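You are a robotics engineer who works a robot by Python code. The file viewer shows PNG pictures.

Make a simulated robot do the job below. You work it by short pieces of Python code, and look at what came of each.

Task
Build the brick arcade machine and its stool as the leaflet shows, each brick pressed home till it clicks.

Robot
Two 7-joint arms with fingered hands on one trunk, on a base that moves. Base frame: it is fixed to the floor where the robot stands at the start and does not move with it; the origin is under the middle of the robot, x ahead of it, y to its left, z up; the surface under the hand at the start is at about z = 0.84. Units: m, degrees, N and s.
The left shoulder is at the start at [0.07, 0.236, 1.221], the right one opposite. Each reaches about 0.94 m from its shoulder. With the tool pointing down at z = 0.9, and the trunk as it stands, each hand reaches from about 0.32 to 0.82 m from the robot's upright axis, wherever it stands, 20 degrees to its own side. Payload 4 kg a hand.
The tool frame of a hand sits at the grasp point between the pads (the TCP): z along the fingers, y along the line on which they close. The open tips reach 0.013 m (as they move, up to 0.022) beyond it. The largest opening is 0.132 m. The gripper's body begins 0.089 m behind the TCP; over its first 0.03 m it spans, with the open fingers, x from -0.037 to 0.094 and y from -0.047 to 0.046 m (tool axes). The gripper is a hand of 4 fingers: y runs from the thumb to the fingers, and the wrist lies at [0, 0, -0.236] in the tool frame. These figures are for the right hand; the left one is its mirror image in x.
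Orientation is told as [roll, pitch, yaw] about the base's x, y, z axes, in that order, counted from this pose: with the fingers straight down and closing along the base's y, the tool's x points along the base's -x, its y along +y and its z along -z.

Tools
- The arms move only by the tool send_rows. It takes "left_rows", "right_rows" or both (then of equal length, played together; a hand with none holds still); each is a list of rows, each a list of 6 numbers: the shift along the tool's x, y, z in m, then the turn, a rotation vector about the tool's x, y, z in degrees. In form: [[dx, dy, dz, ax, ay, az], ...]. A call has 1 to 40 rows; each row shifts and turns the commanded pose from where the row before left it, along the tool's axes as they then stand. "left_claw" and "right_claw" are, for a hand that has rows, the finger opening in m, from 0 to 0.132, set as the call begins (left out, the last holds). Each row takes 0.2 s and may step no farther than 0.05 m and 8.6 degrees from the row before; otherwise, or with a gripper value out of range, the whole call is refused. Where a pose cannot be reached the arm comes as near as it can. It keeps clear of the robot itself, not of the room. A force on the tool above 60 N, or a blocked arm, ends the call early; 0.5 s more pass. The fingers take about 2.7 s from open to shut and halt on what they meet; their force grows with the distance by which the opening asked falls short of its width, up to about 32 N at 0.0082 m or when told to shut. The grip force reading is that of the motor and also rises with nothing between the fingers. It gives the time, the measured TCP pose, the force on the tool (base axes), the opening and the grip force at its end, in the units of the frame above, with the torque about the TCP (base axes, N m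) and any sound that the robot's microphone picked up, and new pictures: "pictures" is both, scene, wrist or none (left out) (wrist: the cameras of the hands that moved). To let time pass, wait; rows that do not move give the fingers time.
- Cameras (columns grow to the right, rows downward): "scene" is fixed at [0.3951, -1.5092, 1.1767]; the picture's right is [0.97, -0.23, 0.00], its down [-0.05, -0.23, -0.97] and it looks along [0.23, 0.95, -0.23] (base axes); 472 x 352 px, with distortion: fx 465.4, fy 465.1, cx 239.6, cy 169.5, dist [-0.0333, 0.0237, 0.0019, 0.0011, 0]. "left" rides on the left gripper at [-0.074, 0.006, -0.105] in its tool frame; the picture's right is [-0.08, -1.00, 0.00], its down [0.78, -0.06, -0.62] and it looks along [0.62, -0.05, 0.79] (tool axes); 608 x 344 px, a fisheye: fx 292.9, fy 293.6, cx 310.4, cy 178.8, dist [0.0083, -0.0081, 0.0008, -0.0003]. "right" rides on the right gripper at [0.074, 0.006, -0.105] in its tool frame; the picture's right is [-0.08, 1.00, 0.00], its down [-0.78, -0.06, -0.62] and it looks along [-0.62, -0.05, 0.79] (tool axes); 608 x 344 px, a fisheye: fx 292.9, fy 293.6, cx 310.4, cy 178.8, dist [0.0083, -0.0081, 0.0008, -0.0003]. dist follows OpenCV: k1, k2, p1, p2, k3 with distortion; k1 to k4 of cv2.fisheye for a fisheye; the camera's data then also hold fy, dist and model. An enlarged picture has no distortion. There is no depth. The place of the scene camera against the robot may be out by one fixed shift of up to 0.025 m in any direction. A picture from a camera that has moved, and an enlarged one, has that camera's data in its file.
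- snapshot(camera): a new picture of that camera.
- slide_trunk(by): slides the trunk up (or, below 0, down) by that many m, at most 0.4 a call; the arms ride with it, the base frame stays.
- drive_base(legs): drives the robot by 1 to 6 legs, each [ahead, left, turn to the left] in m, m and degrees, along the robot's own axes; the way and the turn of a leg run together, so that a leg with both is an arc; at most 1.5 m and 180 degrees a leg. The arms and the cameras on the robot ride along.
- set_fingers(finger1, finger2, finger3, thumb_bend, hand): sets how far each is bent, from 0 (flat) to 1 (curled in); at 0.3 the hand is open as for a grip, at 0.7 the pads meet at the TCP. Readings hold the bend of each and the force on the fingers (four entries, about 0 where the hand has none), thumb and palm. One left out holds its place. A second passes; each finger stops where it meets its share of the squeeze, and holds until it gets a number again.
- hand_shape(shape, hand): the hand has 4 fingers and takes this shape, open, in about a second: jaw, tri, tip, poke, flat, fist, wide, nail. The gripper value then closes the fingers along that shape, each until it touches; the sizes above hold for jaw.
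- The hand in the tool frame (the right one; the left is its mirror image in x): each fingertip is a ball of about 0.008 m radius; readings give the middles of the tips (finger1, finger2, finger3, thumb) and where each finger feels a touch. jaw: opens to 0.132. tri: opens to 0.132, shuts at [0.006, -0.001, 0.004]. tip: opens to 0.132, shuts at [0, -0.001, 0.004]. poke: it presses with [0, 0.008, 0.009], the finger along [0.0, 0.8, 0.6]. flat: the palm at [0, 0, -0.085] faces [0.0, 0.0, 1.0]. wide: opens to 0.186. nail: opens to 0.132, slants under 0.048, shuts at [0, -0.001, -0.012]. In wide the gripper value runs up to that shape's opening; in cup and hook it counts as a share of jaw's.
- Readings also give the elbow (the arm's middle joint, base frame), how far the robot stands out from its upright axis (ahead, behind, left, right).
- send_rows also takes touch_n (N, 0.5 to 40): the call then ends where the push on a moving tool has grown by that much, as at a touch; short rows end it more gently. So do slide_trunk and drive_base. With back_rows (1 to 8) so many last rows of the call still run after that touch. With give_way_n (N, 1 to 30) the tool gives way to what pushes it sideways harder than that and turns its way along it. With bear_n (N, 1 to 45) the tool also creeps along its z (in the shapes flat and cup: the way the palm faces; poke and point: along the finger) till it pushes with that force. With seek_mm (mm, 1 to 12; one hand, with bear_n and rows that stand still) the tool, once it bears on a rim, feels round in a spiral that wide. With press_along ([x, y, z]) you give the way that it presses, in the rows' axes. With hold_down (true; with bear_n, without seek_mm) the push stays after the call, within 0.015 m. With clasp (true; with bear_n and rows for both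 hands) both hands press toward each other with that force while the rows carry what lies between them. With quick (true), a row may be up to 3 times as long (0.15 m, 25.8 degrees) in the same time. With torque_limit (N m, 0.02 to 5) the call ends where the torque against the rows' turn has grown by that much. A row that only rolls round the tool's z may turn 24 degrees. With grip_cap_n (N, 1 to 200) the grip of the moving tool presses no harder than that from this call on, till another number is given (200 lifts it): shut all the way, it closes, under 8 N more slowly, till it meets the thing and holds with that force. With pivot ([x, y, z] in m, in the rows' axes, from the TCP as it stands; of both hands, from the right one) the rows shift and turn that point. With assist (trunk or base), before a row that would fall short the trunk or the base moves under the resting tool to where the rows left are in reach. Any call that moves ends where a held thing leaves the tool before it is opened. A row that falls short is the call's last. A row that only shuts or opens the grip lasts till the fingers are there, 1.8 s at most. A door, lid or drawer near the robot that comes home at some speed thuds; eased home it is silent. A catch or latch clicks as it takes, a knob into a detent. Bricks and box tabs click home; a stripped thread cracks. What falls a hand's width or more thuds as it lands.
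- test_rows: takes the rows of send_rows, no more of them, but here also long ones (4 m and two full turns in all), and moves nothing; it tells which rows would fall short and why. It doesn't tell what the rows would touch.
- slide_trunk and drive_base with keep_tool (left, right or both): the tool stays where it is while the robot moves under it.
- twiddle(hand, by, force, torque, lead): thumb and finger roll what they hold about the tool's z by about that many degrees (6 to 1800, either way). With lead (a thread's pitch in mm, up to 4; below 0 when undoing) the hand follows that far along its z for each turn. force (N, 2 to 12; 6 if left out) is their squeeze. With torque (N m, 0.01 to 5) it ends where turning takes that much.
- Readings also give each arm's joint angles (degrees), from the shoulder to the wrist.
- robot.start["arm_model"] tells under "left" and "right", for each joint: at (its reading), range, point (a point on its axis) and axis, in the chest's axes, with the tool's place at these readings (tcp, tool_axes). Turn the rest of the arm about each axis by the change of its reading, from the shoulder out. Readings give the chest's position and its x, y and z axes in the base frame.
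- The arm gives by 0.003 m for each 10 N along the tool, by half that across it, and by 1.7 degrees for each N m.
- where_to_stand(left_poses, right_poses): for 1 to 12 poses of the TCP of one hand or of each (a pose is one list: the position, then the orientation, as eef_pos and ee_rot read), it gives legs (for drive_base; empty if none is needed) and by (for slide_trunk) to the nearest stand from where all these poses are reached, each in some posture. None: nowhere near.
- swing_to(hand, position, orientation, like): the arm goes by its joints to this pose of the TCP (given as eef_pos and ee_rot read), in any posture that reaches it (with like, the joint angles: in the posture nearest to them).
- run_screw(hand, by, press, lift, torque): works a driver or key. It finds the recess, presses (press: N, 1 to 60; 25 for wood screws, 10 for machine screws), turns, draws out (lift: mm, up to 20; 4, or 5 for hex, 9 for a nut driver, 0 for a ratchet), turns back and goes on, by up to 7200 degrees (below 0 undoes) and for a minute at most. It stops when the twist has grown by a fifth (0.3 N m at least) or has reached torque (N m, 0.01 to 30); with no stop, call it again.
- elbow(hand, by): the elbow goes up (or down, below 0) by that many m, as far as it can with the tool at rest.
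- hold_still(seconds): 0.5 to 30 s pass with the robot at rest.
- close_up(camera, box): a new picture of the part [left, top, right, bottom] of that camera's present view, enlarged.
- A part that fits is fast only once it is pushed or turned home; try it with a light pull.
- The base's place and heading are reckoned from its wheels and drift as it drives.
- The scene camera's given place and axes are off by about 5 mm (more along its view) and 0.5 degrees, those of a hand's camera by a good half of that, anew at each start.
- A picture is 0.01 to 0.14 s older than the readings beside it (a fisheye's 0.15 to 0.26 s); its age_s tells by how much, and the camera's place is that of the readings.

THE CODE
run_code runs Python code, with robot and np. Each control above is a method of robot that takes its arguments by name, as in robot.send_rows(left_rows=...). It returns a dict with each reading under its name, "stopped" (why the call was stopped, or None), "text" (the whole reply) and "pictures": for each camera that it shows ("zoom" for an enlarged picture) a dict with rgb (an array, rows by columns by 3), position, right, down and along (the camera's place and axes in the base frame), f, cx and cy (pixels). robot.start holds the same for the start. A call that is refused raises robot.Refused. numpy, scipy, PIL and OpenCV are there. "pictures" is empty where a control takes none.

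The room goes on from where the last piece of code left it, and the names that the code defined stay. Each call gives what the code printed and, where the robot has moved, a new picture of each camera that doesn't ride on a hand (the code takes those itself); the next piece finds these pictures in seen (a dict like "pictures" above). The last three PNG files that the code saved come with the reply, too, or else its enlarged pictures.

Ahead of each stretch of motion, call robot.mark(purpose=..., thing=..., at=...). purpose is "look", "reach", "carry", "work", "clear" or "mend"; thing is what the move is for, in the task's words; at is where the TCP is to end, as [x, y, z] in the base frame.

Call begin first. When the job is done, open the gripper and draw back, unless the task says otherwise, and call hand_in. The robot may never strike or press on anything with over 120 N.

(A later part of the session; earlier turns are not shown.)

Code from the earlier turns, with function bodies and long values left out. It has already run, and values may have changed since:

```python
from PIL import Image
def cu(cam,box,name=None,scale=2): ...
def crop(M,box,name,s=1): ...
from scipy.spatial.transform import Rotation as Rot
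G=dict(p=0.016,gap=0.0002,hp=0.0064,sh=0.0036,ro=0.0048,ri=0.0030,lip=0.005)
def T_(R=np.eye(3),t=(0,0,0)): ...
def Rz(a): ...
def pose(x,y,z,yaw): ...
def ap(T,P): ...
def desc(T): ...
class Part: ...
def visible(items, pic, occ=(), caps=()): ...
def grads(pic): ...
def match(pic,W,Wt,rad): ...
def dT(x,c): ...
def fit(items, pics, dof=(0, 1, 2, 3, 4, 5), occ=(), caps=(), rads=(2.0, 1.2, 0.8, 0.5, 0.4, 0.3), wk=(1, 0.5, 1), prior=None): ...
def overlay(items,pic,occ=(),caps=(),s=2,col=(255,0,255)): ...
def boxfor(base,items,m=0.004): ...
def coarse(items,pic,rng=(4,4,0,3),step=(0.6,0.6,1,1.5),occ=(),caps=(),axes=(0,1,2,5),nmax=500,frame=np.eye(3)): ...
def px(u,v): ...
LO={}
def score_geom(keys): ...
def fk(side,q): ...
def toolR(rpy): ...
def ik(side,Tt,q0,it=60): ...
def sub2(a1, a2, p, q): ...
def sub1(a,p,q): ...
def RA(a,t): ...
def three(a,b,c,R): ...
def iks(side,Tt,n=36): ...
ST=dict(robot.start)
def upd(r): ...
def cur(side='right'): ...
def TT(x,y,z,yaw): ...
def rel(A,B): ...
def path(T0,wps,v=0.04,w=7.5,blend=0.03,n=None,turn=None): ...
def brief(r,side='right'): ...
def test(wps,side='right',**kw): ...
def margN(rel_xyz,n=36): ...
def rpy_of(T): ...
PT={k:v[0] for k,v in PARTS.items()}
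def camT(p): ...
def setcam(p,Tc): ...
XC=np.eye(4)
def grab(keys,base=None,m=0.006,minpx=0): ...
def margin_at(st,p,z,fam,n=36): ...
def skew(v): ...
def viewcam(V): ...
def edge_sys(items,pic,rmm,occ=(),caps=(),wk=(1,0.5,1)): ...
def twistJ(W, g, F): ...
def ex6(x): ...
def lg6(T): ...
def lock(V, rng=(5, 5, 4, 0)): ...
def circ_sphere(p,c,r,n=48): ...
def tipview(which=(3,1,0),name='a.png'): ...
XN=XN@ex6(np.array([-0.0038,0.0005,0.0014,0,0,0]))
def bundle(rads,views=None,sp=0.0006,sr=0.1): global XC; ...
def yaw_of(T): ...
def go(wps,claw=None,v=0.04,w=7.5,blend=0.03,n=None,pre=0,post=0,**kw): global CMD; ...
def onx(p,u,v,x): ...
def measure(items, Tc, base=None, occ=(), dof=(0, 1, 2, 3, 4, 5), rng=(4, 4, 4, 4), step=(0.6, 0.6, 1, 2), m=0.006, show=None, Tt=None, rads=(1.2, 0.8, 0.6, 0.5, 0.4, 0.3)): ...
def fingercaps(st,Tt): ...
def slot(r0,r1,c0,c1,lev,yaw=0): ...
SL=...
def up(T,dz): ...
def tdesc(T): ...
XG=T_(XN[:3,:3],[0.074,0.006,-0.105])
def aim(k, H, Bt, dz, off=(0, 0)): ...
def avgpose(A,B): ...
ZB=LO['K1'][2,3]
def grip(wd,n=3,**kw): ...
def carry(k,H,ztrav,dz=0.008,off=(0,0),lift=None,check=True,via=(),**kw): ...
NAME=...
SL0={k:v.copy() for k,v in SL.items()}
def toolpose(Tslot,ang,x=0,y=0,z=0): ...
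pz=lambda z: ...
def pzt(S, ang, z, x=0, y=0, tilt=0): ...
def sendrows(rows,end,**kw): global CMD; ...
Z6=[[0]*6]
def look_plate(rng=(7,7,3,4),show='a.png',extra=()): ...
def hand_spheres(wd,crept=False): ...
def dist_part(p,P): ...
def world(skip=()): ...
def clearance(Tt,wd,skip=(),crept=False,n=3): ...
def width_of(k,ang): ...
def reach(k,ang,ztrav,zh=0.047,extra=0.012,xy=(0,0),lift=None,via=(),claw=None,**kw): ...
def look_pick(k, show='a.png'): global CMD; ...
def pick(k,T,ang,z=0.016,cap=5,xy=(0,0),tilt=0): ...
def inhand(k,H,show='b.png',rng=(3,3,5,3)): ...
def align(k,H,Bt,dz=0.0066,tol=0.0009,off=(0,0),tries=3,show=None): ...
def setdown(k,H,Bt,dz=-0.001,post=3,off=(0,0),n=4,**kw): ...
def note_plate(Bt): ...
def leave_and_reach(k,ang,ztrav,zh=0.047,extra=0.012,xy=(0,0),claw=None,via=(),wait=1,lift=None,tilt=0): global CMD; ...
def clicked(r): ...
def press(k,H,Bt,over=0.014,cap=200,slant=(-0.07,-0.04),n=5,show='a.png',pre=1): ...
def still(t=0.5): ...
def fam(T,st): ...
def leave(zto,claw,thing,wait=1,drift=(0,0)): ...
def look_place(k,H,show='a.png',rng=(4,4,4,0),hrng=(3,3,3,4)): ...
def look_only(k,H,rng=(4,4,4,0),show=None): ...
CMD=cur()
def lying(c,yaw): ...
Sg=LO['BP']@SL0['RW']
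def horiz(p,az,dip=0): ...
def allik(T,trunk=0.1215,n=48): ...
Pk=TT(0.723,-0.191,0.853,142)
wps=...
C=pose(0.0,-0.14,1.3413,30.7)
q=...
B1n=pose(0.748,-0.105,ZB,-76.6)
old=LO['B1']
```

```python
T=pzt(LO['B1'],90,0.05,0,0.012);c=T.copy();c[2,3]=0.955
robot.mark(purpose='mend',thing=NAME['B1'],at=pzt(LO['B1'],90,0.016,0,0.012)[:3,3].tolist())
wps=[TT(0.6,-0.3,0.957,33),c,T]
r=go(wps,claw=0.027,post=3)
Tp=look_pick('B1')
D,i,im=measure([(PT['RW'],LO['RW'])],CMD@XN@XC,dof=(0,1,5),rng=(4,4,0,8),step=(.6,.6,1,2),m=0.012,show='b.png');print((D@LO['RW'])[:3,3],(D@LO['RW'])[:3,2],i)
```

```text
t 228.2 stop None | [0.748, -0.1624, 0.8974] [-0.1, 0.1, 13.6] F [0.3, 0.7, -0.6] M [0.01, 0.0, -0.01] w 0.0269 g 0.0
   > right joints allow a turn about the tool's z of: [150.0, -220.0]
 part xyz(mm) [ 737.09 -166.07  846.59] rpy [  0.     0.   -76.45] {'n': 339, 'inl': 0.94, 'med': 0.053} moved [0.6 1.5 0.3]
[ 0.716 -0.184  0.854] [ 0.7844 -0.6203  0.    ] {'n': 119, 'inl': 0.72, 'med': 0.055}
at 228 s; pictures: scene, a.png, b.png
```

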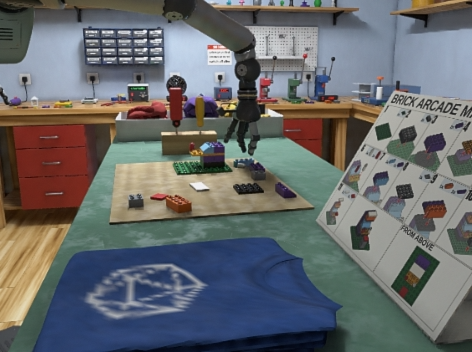

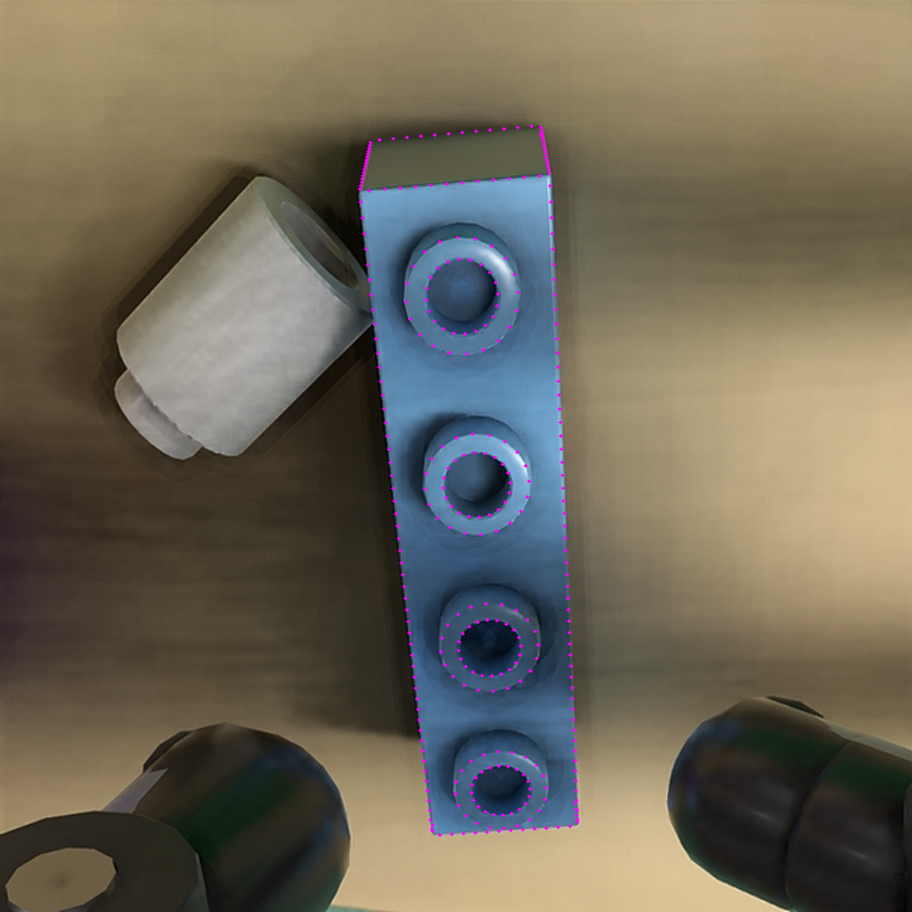

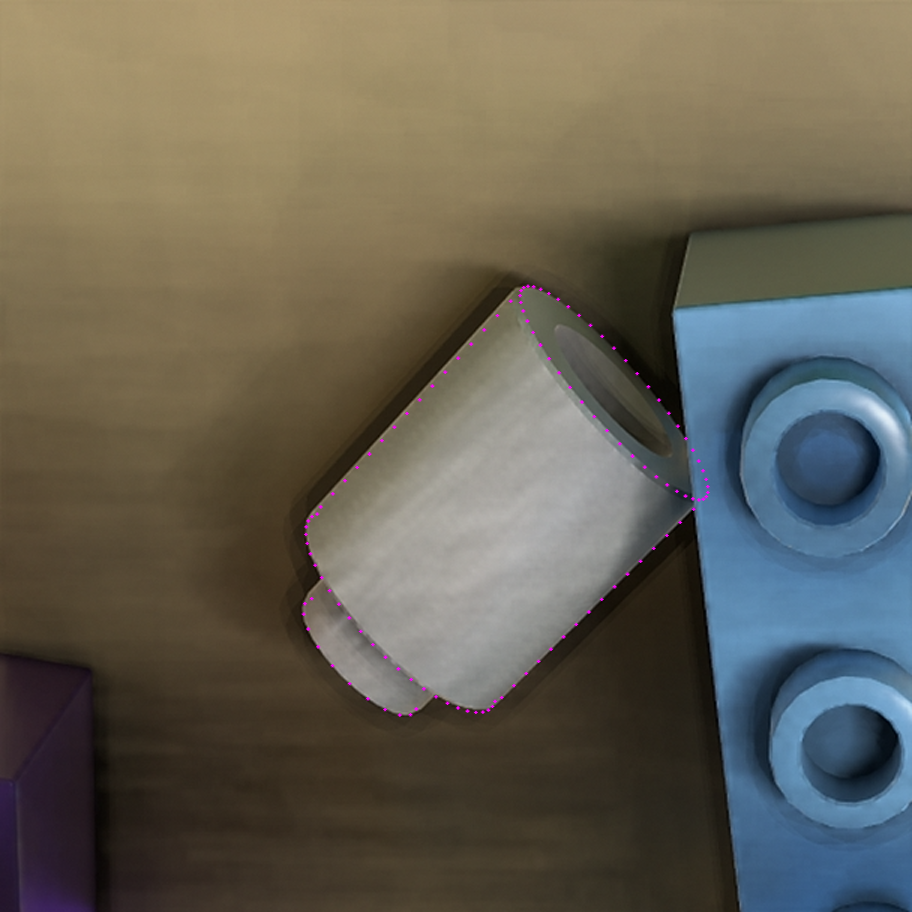

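```python
LO['RW']=D@LO['RW'];LO['B1']=Tp
g=pzt(Tp,90,0.016,-0.002,0.012,-2)
r=go([g],v=0.013)
r=grip(0.0,n=3,grip_cap_n=5)
H=inhand('B1',np.linalg.inv(CMD)@Tp,show=None)
g2=B1n@np.linalg.inv(Tp)@g
robot.mark(purpose='mend',thing=NAME['B1'],at=g2[:3,3].tolist())
m1=T_(t=(0.001,0.008,0.002))@g;m2=T_(t=(-0.001,-0.008,0.002))@g2
r=go([m1,m2,g2],v=0.016,blend=0.004,post=1)
H=inhand('B1',H)
```

```text
t 229.4 stop None | [0.7487, -0.164, 0.8619] [1.8, 0.0, 13.4] F [0.5, 0.7, 0.6] M [0.01, 0.0, -0.01] w 0.0269 g 0.3
   > right joints allow a turn about the tool's z of: [160.0, -230.0]
t 231.1 stop None | [0.7486, -0.1641, 0.862] [1.8, 0.0, 13.4] F [0.2, 0.5, -1.3] M [-0.01, 0.03, 0.03] w 0.0112 g 5.1
   > right joints allow a turn about the tool's z of: [160.0, -230.0]
  mean [0.28, 0.06, 0.14] ff [0.0, 4.7, 0.1, 0.1, 4.8, 0.1] [[0.0225, 0.0929, -0.0039], [0.0007, 0.0143, 0.0044], [-0.0224, 0.0912, -0.0029], [0.0004, -0.0155, 0.0044]] [None, [0.0, 0.0074, 0.005], None, [0.0002, -0.0085, 0.0036]]
 in hand xyz(mm) [-12.19   0.18 -15.32] rpy [ -0.54  -2.29 -90.02] {'n': 333, 'inl': 0.95, 'med': 0.034}
t 232.6 stop None | [0.7596, -0.1038, 0.8617] [1.8, 0.0, 13.4] F [-0.5, 0.6, 1.2] M [0.03, -0.01, -0.03] w 0.0112 g 5.2
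   > right joints allow a turn about the tool's z of: [150.0, -230.0]
 in hand xyz(mm) [-12.25   0.21 -15.27] rpy [ -0.57  -1.82 -89.86] {'n': 332, 'inl': 0.95, 'med': 0.031}
at 233 s; pictures: scene, b.png
```

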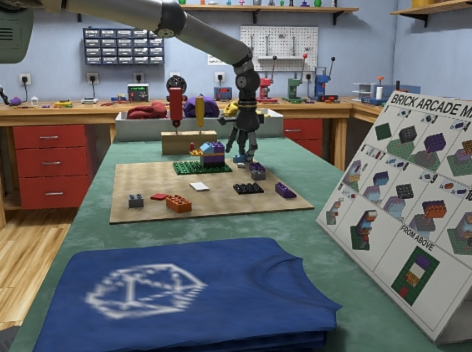

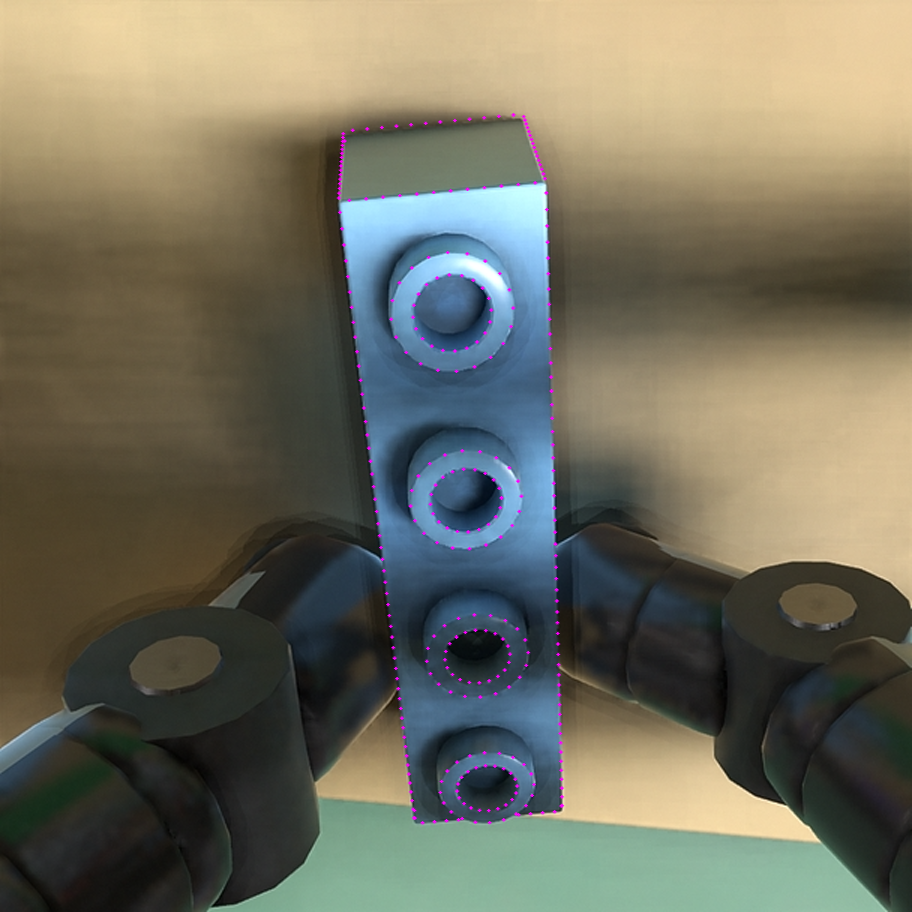

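```python
Tb=cur()@H;LO['B1']=pose(Tb[0,3],Tb[1,3],ZB,yaw_of(Tb))
D,i,im=measure([(PT['RW'],LO['RW'])],cur()@XN@XC,dof=(0,1,5),rng=(5,5,0,8),step=(.6,.6,1,2),m=0.012,show='b.png');print((D@LO['RW'])[:3,3],(D@LO['RW'])[:3,2],i)
assert i['inl']>0.5
c=ap(LO['RW'],np.array([0,0,0.011]));yw=np.degrees(np.arctan2(LO['RW'][1,2],LO['RW'][0,2]))+180;print(c,yw)
T=TT(c[0],c[1],0.94,yw)
rows=Z6*2+path(CMD,[up(CMD,0.012)],n=1)+path(up(CMD,0.012),[up(CMD,0.04),TT(0.75,-0.13,0.95,50),T],w=8.2)
print(robot.test_rows(right_rows=rows)['text'])
robot.mark(purpose='mend',thing=NAME['RW'],at=[c[0],c[1],0.855])
r=sendrows(rows,T,right_claw=0.03)
r=upd(robot.hand_shape(shape='nail',hand='right'));brief(r);print(r['right_fingertips'],r['right_bend'])
```

```text
[ 0.7156 -0.184   0.854 ] [ 0.7871 -0.6168  0.    ] {'n': 115, 'inl': 0.85, 'med': 0.052}
[ 0.7246 -0.1909  0.854 ] 141.66507055927227
every row is in reach
right fingertips at the last pose, as now bent (base frame): [[0.686, -0.278, 0.941], [0.716, -0.204, 0.934], [0.654, -0.244, 0.937], [0.733, -0.181, 0.935]]
t 238.3 stop None | [0.7227, -0.1926, 0.9384] [0.1, 0.0, 141.8] F [0.2, -0.5, 0.2] M [0.04, 0.01, -0.01] w 0.0303 g 0.0
   > right joints allow a turn about the tool's z of: [260.0, -100.0]
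  mean None ff [0.0, 0.1, 0.0, 0.0, 0.0, 0.1] [0.0006, 0.0229, 0.005] [0.0002, -0.0254, 0.0025]
t 239.2 stop None | [0.723, -0.1928, 0.9388] [0.1, 0.1, 141.6] F [-0.8, -0.3, 0.1] M [0.03, 0.0, 0.01] w 0.132 g 0.1
[[0.023, 0.1029, -0.0116], [-0.0006, 0.0732, 0.0059], [-0.0232, 0.1, -0.0092], [-0.0005, -0.0718, 0.0051]] [0.01, 0.31, 0.04, 0.32]
at 239 s; pictures: scene, b.png
```

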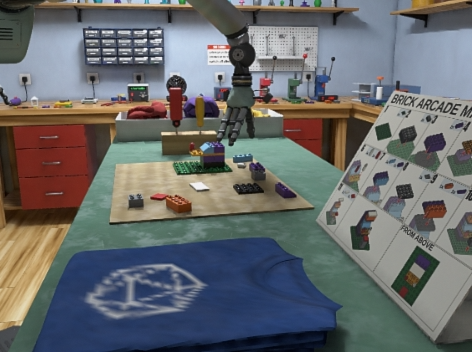

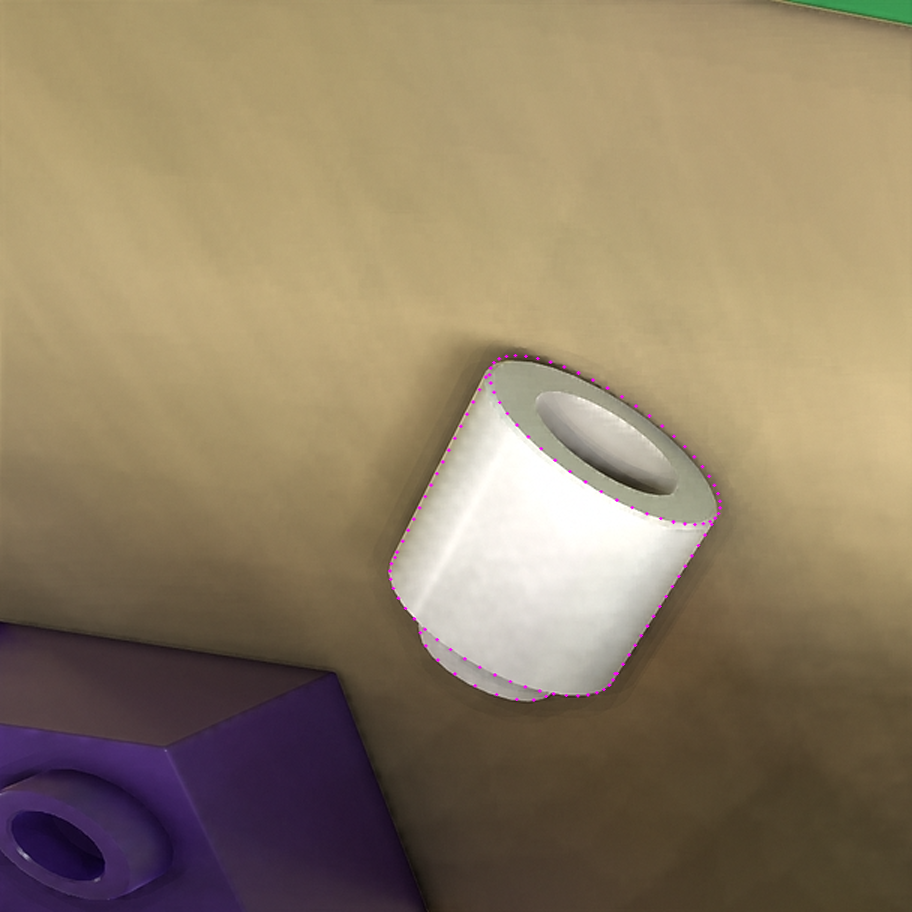

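```python
T=TT(c[0],c[1],0.888,yw)
r=go([T],claw=0.026,n=9,post=3)
r=still()
base=robot.snapshot(camera='right')['pictures']['right']
CMD=avgpose(cur(),camT(base)@np.linalg.inv(XG))
D,i,im=measure([(PT['RW'],LO['RW'])],CMD@XN@XC,base,dof=(0,1,5),rng=(5,5,0,8),step=(.6,.6,1,2),m=0.03,show='a.png');print((D@LO['RW'])[:3,3],(D@LO['RW'])[:3,2],i)
cu('scene',[205,120,284,179],'b.png',2)
```

```text
t 242.1 stop None | [0.724, -0.1926, 0.8872] [0.1, 0.1, 141.6] F [0.0, -0.3, 0.1] M [-0.01, 0.01, 0.0] w 0.0256 g 0.1
   > right joints allow a turn about the tool's z of: [270.0, -100.0]
[0.724, -0.1926, 0.8873] [-0.31, 0.1, -0.1] w 0.0257 g 0.0 [0.1, 0.0, 0.1, 0.0, 0.1, 0.0] [[0.0227, 0.1015, -0.0113], [-0.0004, 0.0214, -0.0111], [-0.0229, 0.1014, -0.0114], [0.0003, -0.0235, -0.0121]] None 
[ 0.7161 -0.1848  0.854 ] [ 0.7834 -0.6216  0.    ] {'n': 136, 'inl': 0.73, 'med': 0.066}
at 243 s; pictures: scene, a.png, b.png
```

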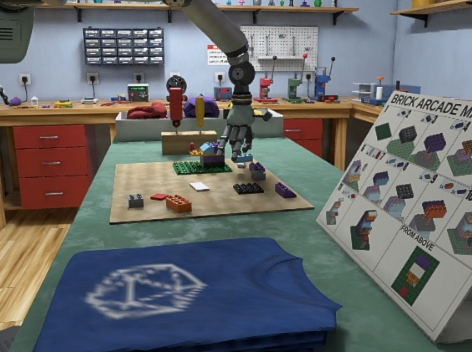

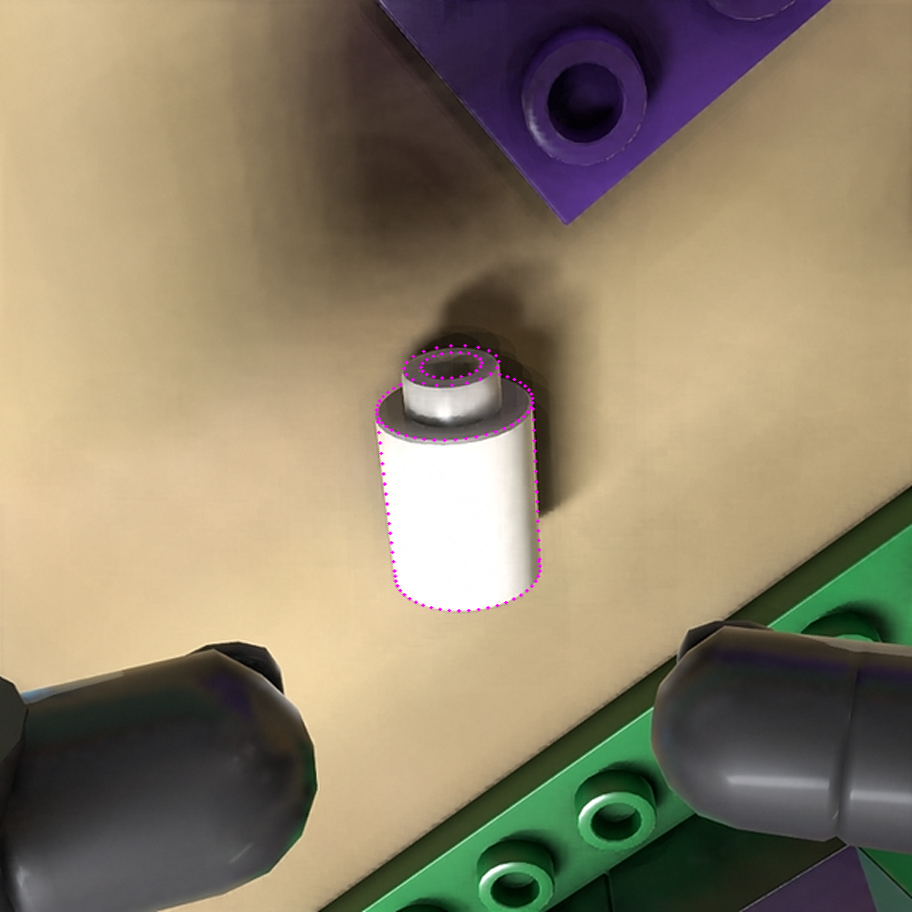

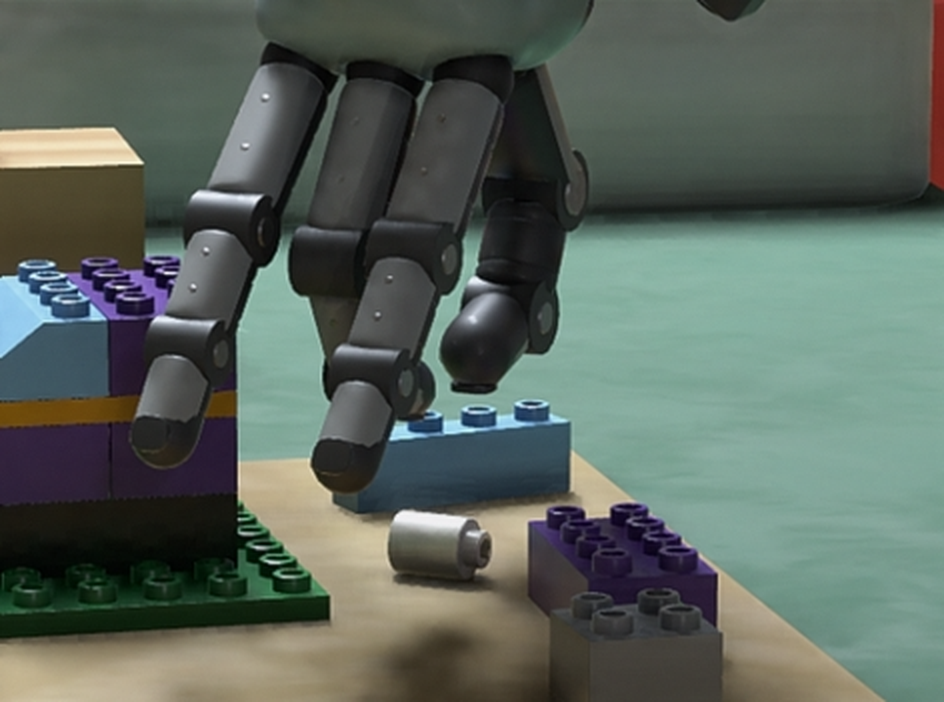

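```python
LO['RW']=D@LO['RW']
c=ap(LO['RW'],np.array([0,0,0.0105]));yw=np.degrees(np.arctan2(LO['RW'][1,2],LO['RW'][0,2]))+180;print(c,yw)
PK=pose(c[0],c[1],ZB,yw)
print(clearance(CMD,0.132,n=3),clearance(pzt(PK,0,0.0135,0,0,-2),0.027,n=4),clearance(pzt(PK,0,0.0135,0,0,-2),0.013,skip=('RW',),crept=True,n=4))
r=upd(robot.hand_shape(shape='tip',hand='right'));brief(r)
r=go([pzt(PK,0,0.034,0,0,-2)],claw=0.027,n=9,post=3)
print(r['right_fingertips'])
base=robot.snapshot(camera='right')['pictures']['right']
CMD=avgpose(cur(),camT(base)@np.linalg.inv(XG))
D,i,im=measure([(PT['RW'],LO['RW'])],CMD@XN@XC,base,dof=(0,1,5),rng=(5,5,0,8),step=(.6,.6,1,2),m=0.02,show='a.png');print((D@LO['RW'])[:3,3],(D@LO['RW'])[:3,2],i)
Bt=np.linalg.inv(CMD)@LO['BP']
D3,i3,im3=measure([(PT['P4'],LO['P4'])],CMD@XN@XC,base,dof=(0,1,2,5),rng=(5,5,3,3),step=(.6,.6,1,1.5),m=0.004);print(desc(D3@LO['P4']),i3)
```

```text
[ 0.7243 -0.1913  0.854 ] 141.56980804046052
[(21.4, 'B1', 'thumb'), (26.4, 'BP', 'finger'), (30.5, 'P3', 'spare')] [(5.6, 'RW', 'finger'), (11.5, 'BP', 'finger'), (12.1, 'P3', 'spare'), (23.9, 'P4', 'finger')] [(2.5, 'BP', 'crept'), (6.7, 'P3', 'crept'), (15.7, 'Y2', 'crept'), (18.7, 'P2', 'crept')]
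t 243.5 stop None | [0.724, -0.1926, 0.8872] [0.1, 0.1, 141.6] F [-0.3, -0.5, -0.2] M [-0.01, -0.01, 0.01] w 0.1305 g 0.0
t 246.4 stop None | [0.7253, -0.1911, 0.8801] [1.9, 0.0, 141.7] F [-0.5, 0.7, 0.4] M [0.01, -0.02, 0.01] w 0.0288 g 0.0
   > right joints allow a turn about the tool's z of: [270.0, -100.0]
[[0.0233, 0.0992, -0.0084], [-0.0004, 0.0186, 0.0053], [-0.0236, 0.0982, -0.0075], [0.0, -0.0249, 0.0026]]
[ 0.716  -0.1844  0.854 ] [ 0.7859 -0.6184  0.    ] {'n': 136, 'inl': 0.82, 'med': 0.084}
xyz(mm) [ 755.82 -249.58  846.43] rpy [ 0.    0.   -1.13] {'n': 472, 'inl': 0.94, 'med': 0.041}
at 246 s; pictures: scene, a.png
```

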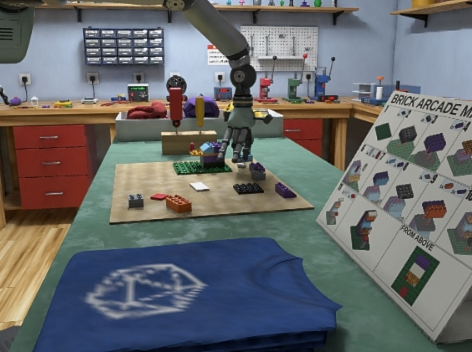

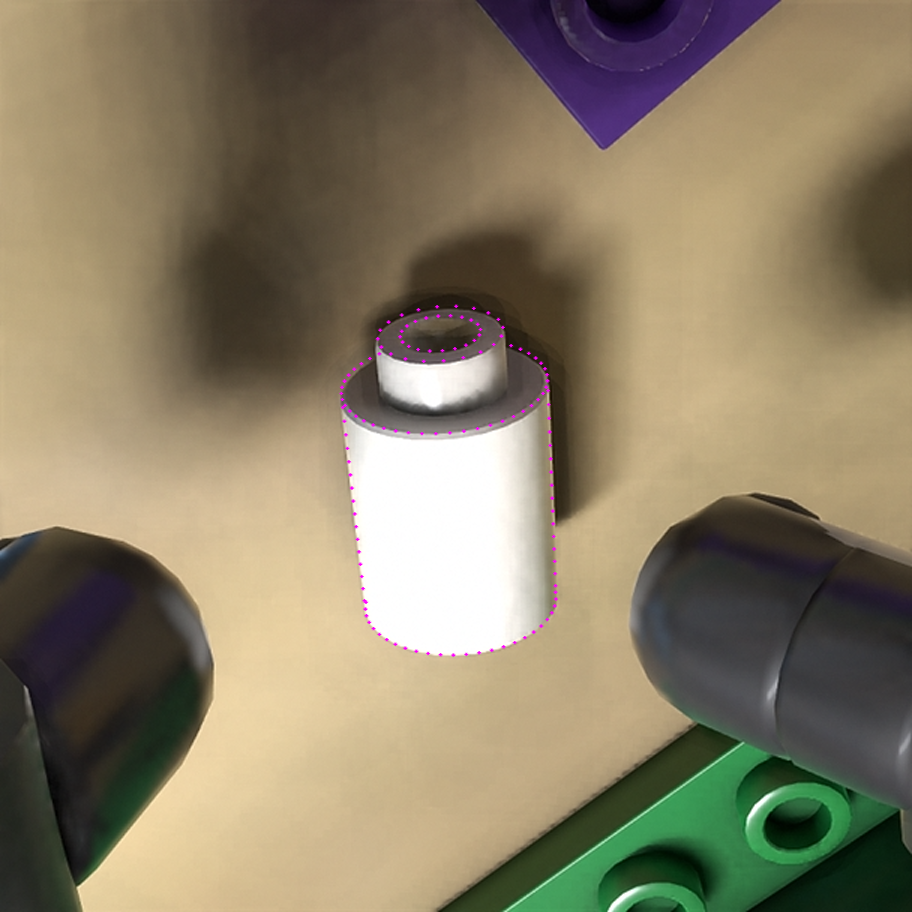

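```python
LO['RW']=D@LO['RW'];P4m=D3@LO['P4'];LO['P4']=pose(P4m[0,3],P4m[1,3],ZB,yaw_of(P4m))
c=ap(LO['RW'],np.array([0,0,0.0115]));yw=np.degrees(np.arctan2(LO['RW'][1,2],LO['RW'][0,2]))+180
PK=pose(c[0],c[1],ZB,yw)
g=pzt(PK,0,0.0128,0,0.0003,-1.5);a=pzt(PK,0,0.017,0,0.0003,-1.5)
r=sendrows(Z6+path(CMD,[a],n=3)+path(a,[g],n=2)+Z6*3,g)
print(r['right_fingertips'],r.get('right_touch'))
H=inhand('RW',np.linalg.inv(cur())@LO['RW'],rng=(3,3,3,0));print(ap(H,np.array([[0,0,0],[0,0,0.0115],[0,0,0.0192]])))
```

```text
t 248.4 stop None | [0.7253, -0.1917, 0.8617] [1.1, 0.2, 141.5] F [1.0, -0.8, 4.1] M [0.07, -0.05, -0.03] w 0.0273 g 0.1
   > right joints allow a turn about the tool's z of: [280.0, -100.0]
  mean [1.27, -0.09, 3.21] ff [0.0, 0.0, 0.0, 0.1, 3.8, 0.0] [-0.0002, 0.0203, 0.0049] [0.0003, -0.0223, 0.0042]
[[0.0233, 0.0992, -0.0084], [-0.0002, 0.0203, 0.0049], [-0.0224, 0.0973, -0.0082], [0.0003, -0.0223, 0.0042]] [None, None, None, [-0.0022, -0.0262, 0.0149]]
 in hand xyz(mm) [10.95  0.27 -5.83] rpy [  38.45   86.27 -141.25] {'n': 136, 'inl': 0.88, 'med': 0.03}
[[-0.0109  0.0003  0.0058]
 [ 0.0005  0.0002  0.0052]
 [ 0.0082  0.0002  0.0049]]
at 248 s; pictures: scene, b.png
```

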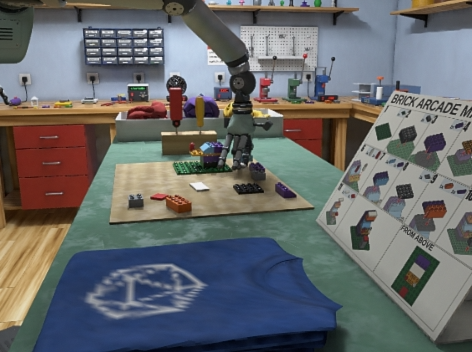

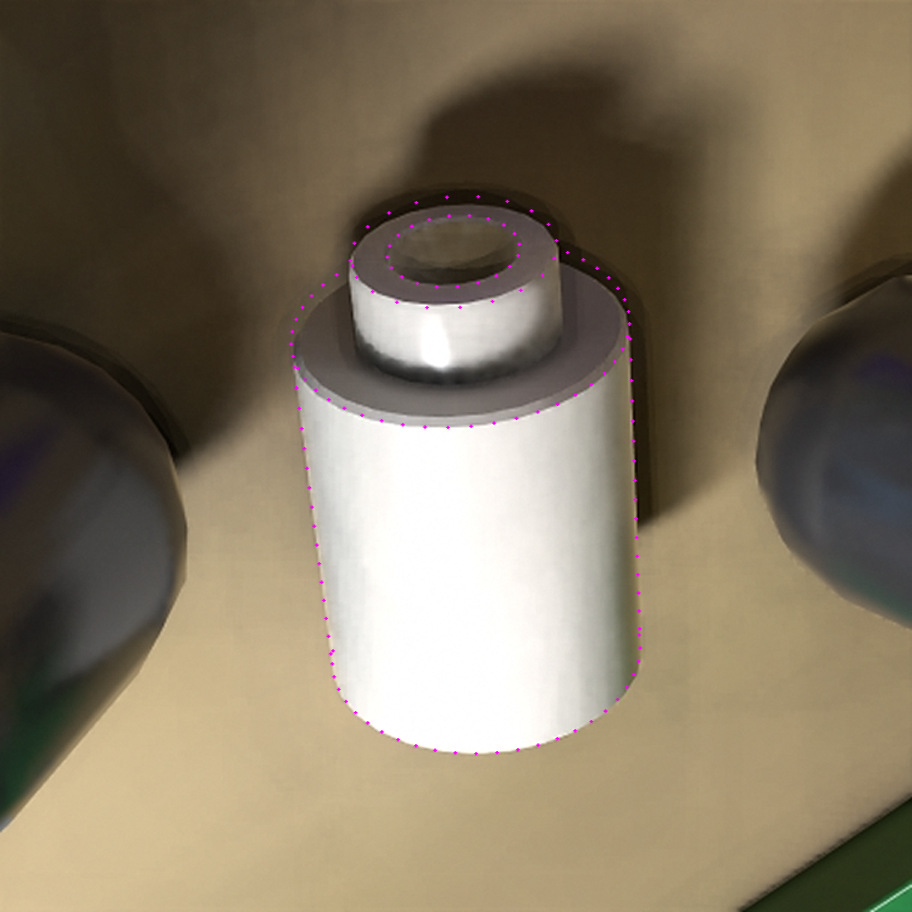

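```python
cth=np.array([0,-0.026,0.015]);R_=Rot.from_euler('x',1.8,degrees=True).as_matrix()
g=up(CMD@T_(R_,cth-R_@cth),0.0011)
r=sendrows(path(CMD,[g],n=1)+Z6*2,g);print(r.get('right_touch'))
r=grip(0.0,n=5,grip_cap_n=3)
zz=cu('right',[250,130,350,230],'a.png',1.3)
```

```text
t 249.3 stop None | [0.7248, -0.192, 0.8612] [-0.5, 0.1, 141.9] F [1.8, -0.7, 2.7] M [0.04, -0.06, -0.05] w 0.0267 g 0.1
   > right joints allow a turn about the tool's z of: [280.0, -100.0]
  mean [1.22, -0.6, 2.27] ff [0.0, 0.0, 0.1, 0.0, 2.3, 0.0] [-0.0002, 0.0203, 0.0049] [0.0003, -0.0223, 0.0042]
[None, None, None, [-0.0003, -0.0254, 0.0148]]
t 251.3 stop None | [0.7246, -0.1923, 0.8608] [-0.5, 0.1, 142.0] F [0.4, 0.8, 2.7] M [0.0, 0.02, 0.02] w 0.012 g 3.1
   > right joints allow a turn about the tool's z of: [280.0, -100.0]
  mean [0.53, 0.65, 2.12] ff [0.0, 2.7, 0.0, 0.1, 4.6, 0.0] [[0.0235, 0.0932, -0.0047], [-0.0007, 0.0134, 0.0044], [-0.0231, 0.093, -0.0043], [0.0002, -0.0144, 0.004]] [None, [-0.0002, 0.0082, 0.006], None, [-0.0006, -0.01, 0.0083]]
at 251 s; pictures: scene, a.png
```

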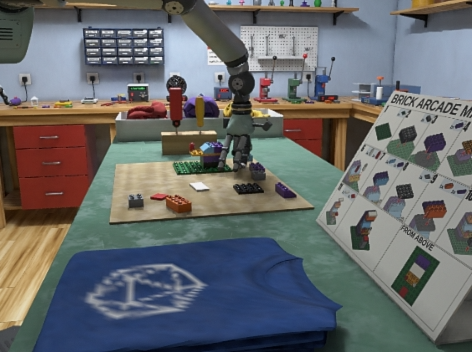

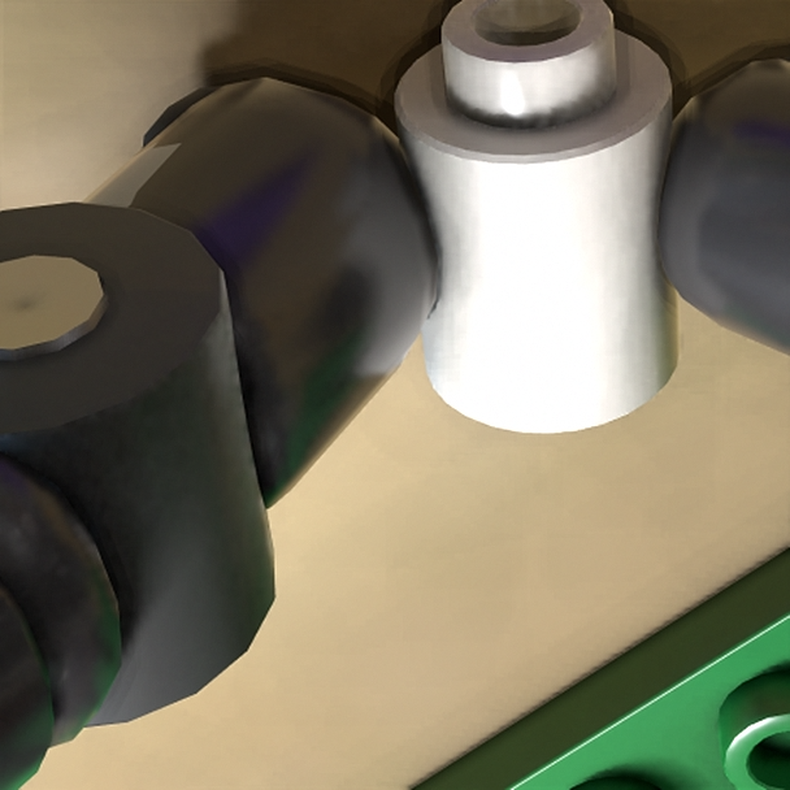

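```python
def roundmodel(ch=0.0004):
    q=Part(1,1,3,'round');P=[];Tn=[];K=[]
    def circ(z,r,n,k):
        for t in np.arange(n)*2*np.pi/n: P.append([r*np.cos(t),r*np.sin(t),z]);Tn.append([-np.sin(t),np.cos(t),0]);K.append(k)
    circ(ch,q.a,48,0);circ(q.h-ch,q.a,48,0);circ(q.h+G['sh'],G['ro'],32,1);circ(q.h+G['sh'],G['ri'],24,2)
    q.P=np.array(P);q.T=np.array(Tn);q.K=np.array(K);return q
PT['RW']=roundmodel();PT['RR']=roundmodel()
H=inhand('RW',T_(t=(0,0,0.002))@np.linalg.inv(cur())@LO['RW'],rng=(2,2,3,0),show='b.png');print(ap(H,np.array([[0,0,0],[0,0,0.0115],[0,0,0.0192]])))
im0=cu('right',[255,115,365,225])['rgb']
g=up(CMD,0.005)
r=sendrows(path(CMD,[g],n=3)+Z6*6,g);print(r.get('right_touch'))
im1=cu('right',[255,115,365,225])['rgb']
Image.fromarray(np.hstack([im0,im1])).save('a.png')
H=inhand('RW',H,rng=(2,2,3,0),show='c.png');print(ap(H,np.array([[0,0,0],[0,0,0.0115],[0,0,0.0192]])))
```

```text
in hand xyz(mm) [11.29  0.27 -6.14] rpy [145.43  89.24 -34.76] {'n': 107, 'inl': 0.94, 'med': 0.034}
[[-0.0113  0.0003  0.0061]
 [ 0.0002  0.0003  0.0063]
 [ 0.0079  0.0003  0.0064]]
t 253.2 stop None | [0.7238, -0.192, 0.864] [-0.4, 0.1, 142.0] F [0.4, 0.0, -0.4] M [0.01, 0.02, -0.02] w 0.0116 g 2.7
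   > right joints allow a turn about the tool's z of: [280.0, -100.0]
  mean [-0.11, 0.09, 0.12] ff [0.0, 2.9, 0.1, 0.0, 2.9, 0.0] [-0.0007, 0.0134, 0.0044] [0.0002, -0.0144, 0.004]
[None, [0.0001, 0.008, 0.006], None, [0.0002, -0.0083, 0.0057]]
 in hand xyz(mm) [11.26  0.48 -6.43] rpy [105.78  87.48 -74.4 ] {'n': 109, 'inl': 0.96, 'med': 0.028}
[[-0.0113  0.0005  0.0064]
 [ 0.0002  0.0005  0.0066]
 [ 0.0079  0.0005  0.0067]]
at 253 s; pictures: scene, b.png, a.png, c.png
```

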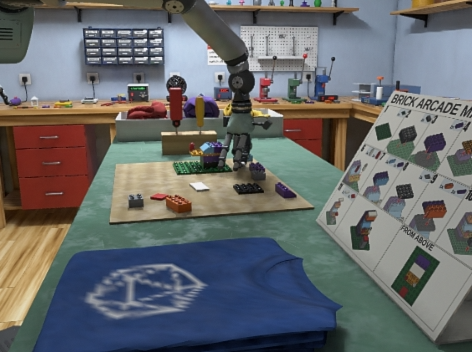

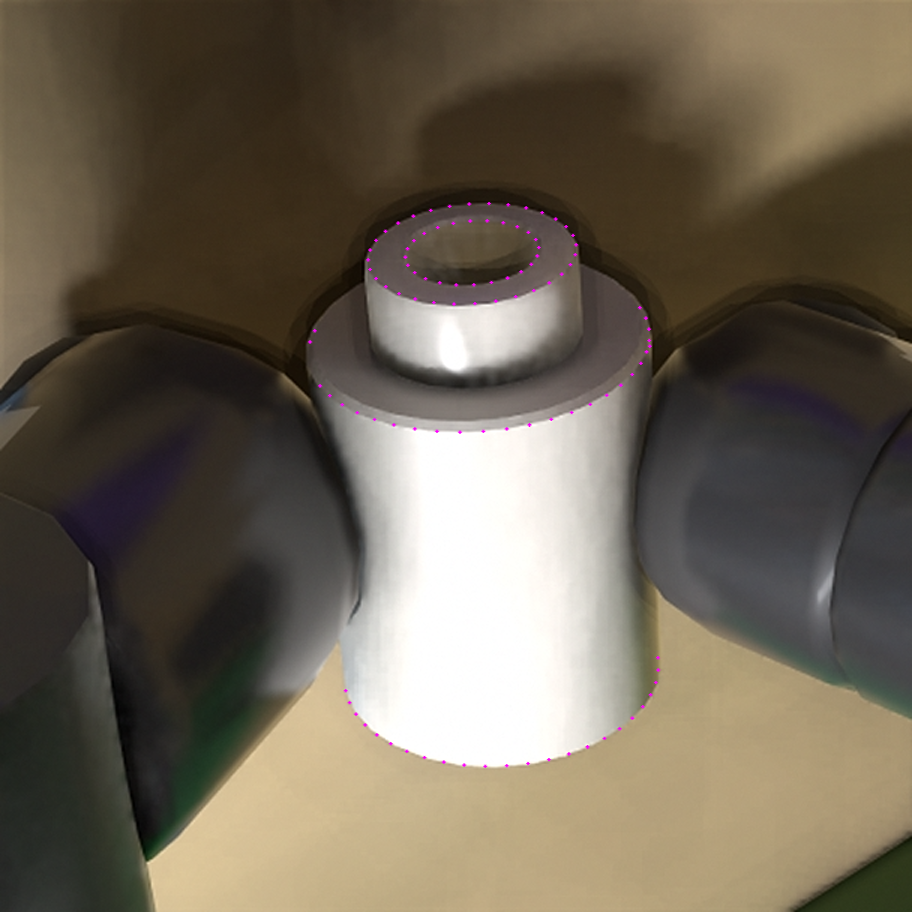

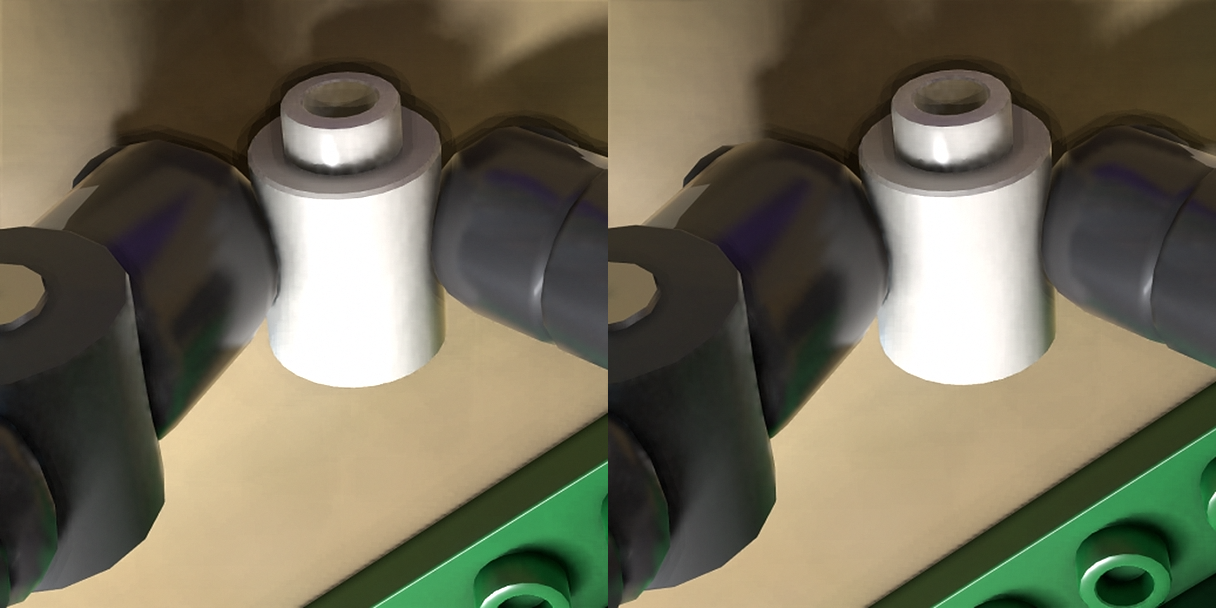

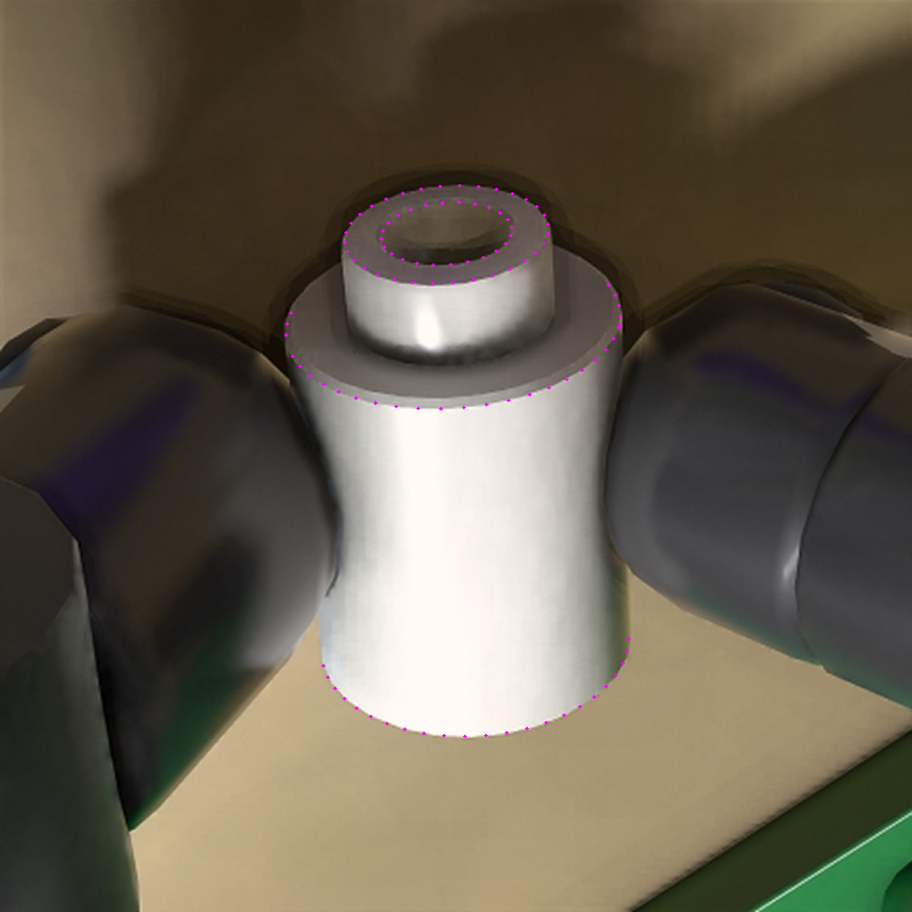

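```python
def setslot(k,H,az):
    g=LO['BP']@SL0[k]@np.linalg.inv(H);a0=np.degrees(np.arctan2(g[1,2],g[0,2]));SL[k]=SL0[k]@T_(Rz(az-a0))
setslot('RW',H,43)
goal=LO['BP']@SL['RW']@T_(t=(0,0,0.015))@np.linalg.inv(H);print(np.round(goal,3))
def seqof(T0,rows):
    out=[];T=T0.copy()
    for r_ in rows: T=T@T_(Rot.from_rotvec(r_[3:],degrees=True).as_matrix(),r_[:3]);out.append(T)
    return out
W1=[up(CMD,0.03),TT(0.685,-0.29,0.905,105),TT(0.645,-0.33,0.905,20),horiz((0.62,-0.33,0.912),140,80)]
W2=[horiz((0.59,-0.30,0.928),90,50),horiz((0.555,-0.24,0.94),55,15),up(goal,0.012),goal]
r1=path(CMD,W1,v=0.025,w=8.0);r2=path(W1[-1],W2,v=0.025,w=7.5);print(len(r1),len(r2))
for T in seqof(CMD,r1+r2)[::3]+[goal,up(goal,-0.015),up(goal,-0.018)]:
    P,R,nm=hand_spheres(0.012,True);zmin=(ap(T,P)[:,2]-R).min()
    print(np.round(T[:3,3],3),clearance(T,0.012,skip=('RW',),crept=True,n=2),round((zmin-ZB)*1000),np.round(ap(T,np.array([0,0,-0.236])),3))
seq=[CMD]+seqof(CMD,r1+r2)[1::2]+[goal,up(goal,-0.025)]
print(robot.test_rows(right_rows=[rel(a,b) for a,b in zip(seq[:-1],seq[1:])])['text'])
```

```text
[[-0.011  0.682  0.731  0.58 ]
 [-0.006 -0.731  0.682 -0.196]
 [ 1.     0.003  0.012  0.924]
 [ 0.     0.     0.     1.   ]]
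25 19
[ 0.725 -0.192  0.878] [(14.6, 'BP', 'crept'), (16.9, 'P3', 'crept')] 19 [ 0.724 -0.193  1.114]
[ 0.703 -0.245  0.9  ] [(29.0, 'P4', 'thumb'), (38.3, 'BP', 'finger')] 41 [ 0.703 -0.245  1.136]
[ 0.68  -0.293  0.905] [(39.2, 'G1', 'thumb'), (48.1, 'P4', 'thumb')] 45 [ 0.68  -0.293  1.141]
[ 0.67  -0.305  0.905] [(43.7, 'G1', 'thumb'), (47.9, 'BP', 'crept')] 46 [ 0.67  -0.305  1.141]
[ 0.659 -0.316  0.905] [(28.7, 'BS', 'spare'), (30.8, 'Y2', 'spare')] 46 [ 0.659 -0.316  1.141]
[ 0.648 -0.326  0.905] [(16.9, 'BS', 'spare'), (23.2, 'P3', 'spare')] 46 [ 0.648 -0.326  1.141]
[ 0.637 -0.33   0.907] [(19.5, 'P3', 'spare'), (22.2, 'BS', 'spare')] 48 [ 0.649 -0.333  1.143]
[ 0.628 -0.33   0.91 ] [(21.4, 'P3', 'spare'), (21.5, 'BS', 'spare')] 50 [ 0.652 -0.344  1.144]
[ 0.62  -0.33   0.912] [(32.6, 'P3', 'spare'), (41.2, 'Y2', 'spare')] 51 [ 0.651 -0.356  1.144]
[ 0.611 -0.321  0.917] [(48.6, 'P3', 'spare'), (50.7, 'G1', 'crept')] 56 [ 0.646 -0.392  1.139]
[ 0.6   -0.31   0.923] [(52.6, 'G1', 'spare'), (63.7, 'P3', 'crept')] 58 [ 0.622 -0.43   1.125]
[ 0.589 -0.296  0.928] [(57.6, 'G1', 'spare'), (77.5, 'P3', 'crept')] 57 [ 0.579 -0.456  1.101]
[ 0.573 -0.271  0.934] [(65.0, 'Y2', 'thumb'), (68.7, 'BS', 'finger')] 62 [ 0.505 -0.46   1.058]
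[ 0.562 -0.244  0.938] [(48.6, 'Y2', 'thumb'), (54.2, 'BS', 'finger')] 61 [ 0.435 -0.432  1.004]
[ 0.579 -0.197  0.934] [(16.8, 'BS', 'finger'), (25.0, 'Y2', 'thumb')] 23 [ 0.406 -0.358  0.931]
[ 0.58  -0.196  0.924] [(10.0, 'BS', 'finger'), (14.7, 'Y2', 'thumb')] 12 [ 0.407 -0.357  0.921]
[ 0.58  -0.196  0.909] [(2.8, 'Y2', 'thumb'), (8.6, 'BS', 'finger')] -3 [ 0.407 -0.357  0.906]
[ 0.58  -0.196  0.906] [(0.3, 'Y2', 'thumb'), (8.2, 'Y1', 'thumb')] -6 [ 0.407 -0.357  0.903]
every row is in reach
right fingertips at the last pose, as now bent (base frame): [[0.639, -0.267, 0.921], [0.592, -0.203, 0.898], [0.64, -0.267, 0.875], [0.572, -0.183, 0.898]]
at 253 s; pictures: scene
```

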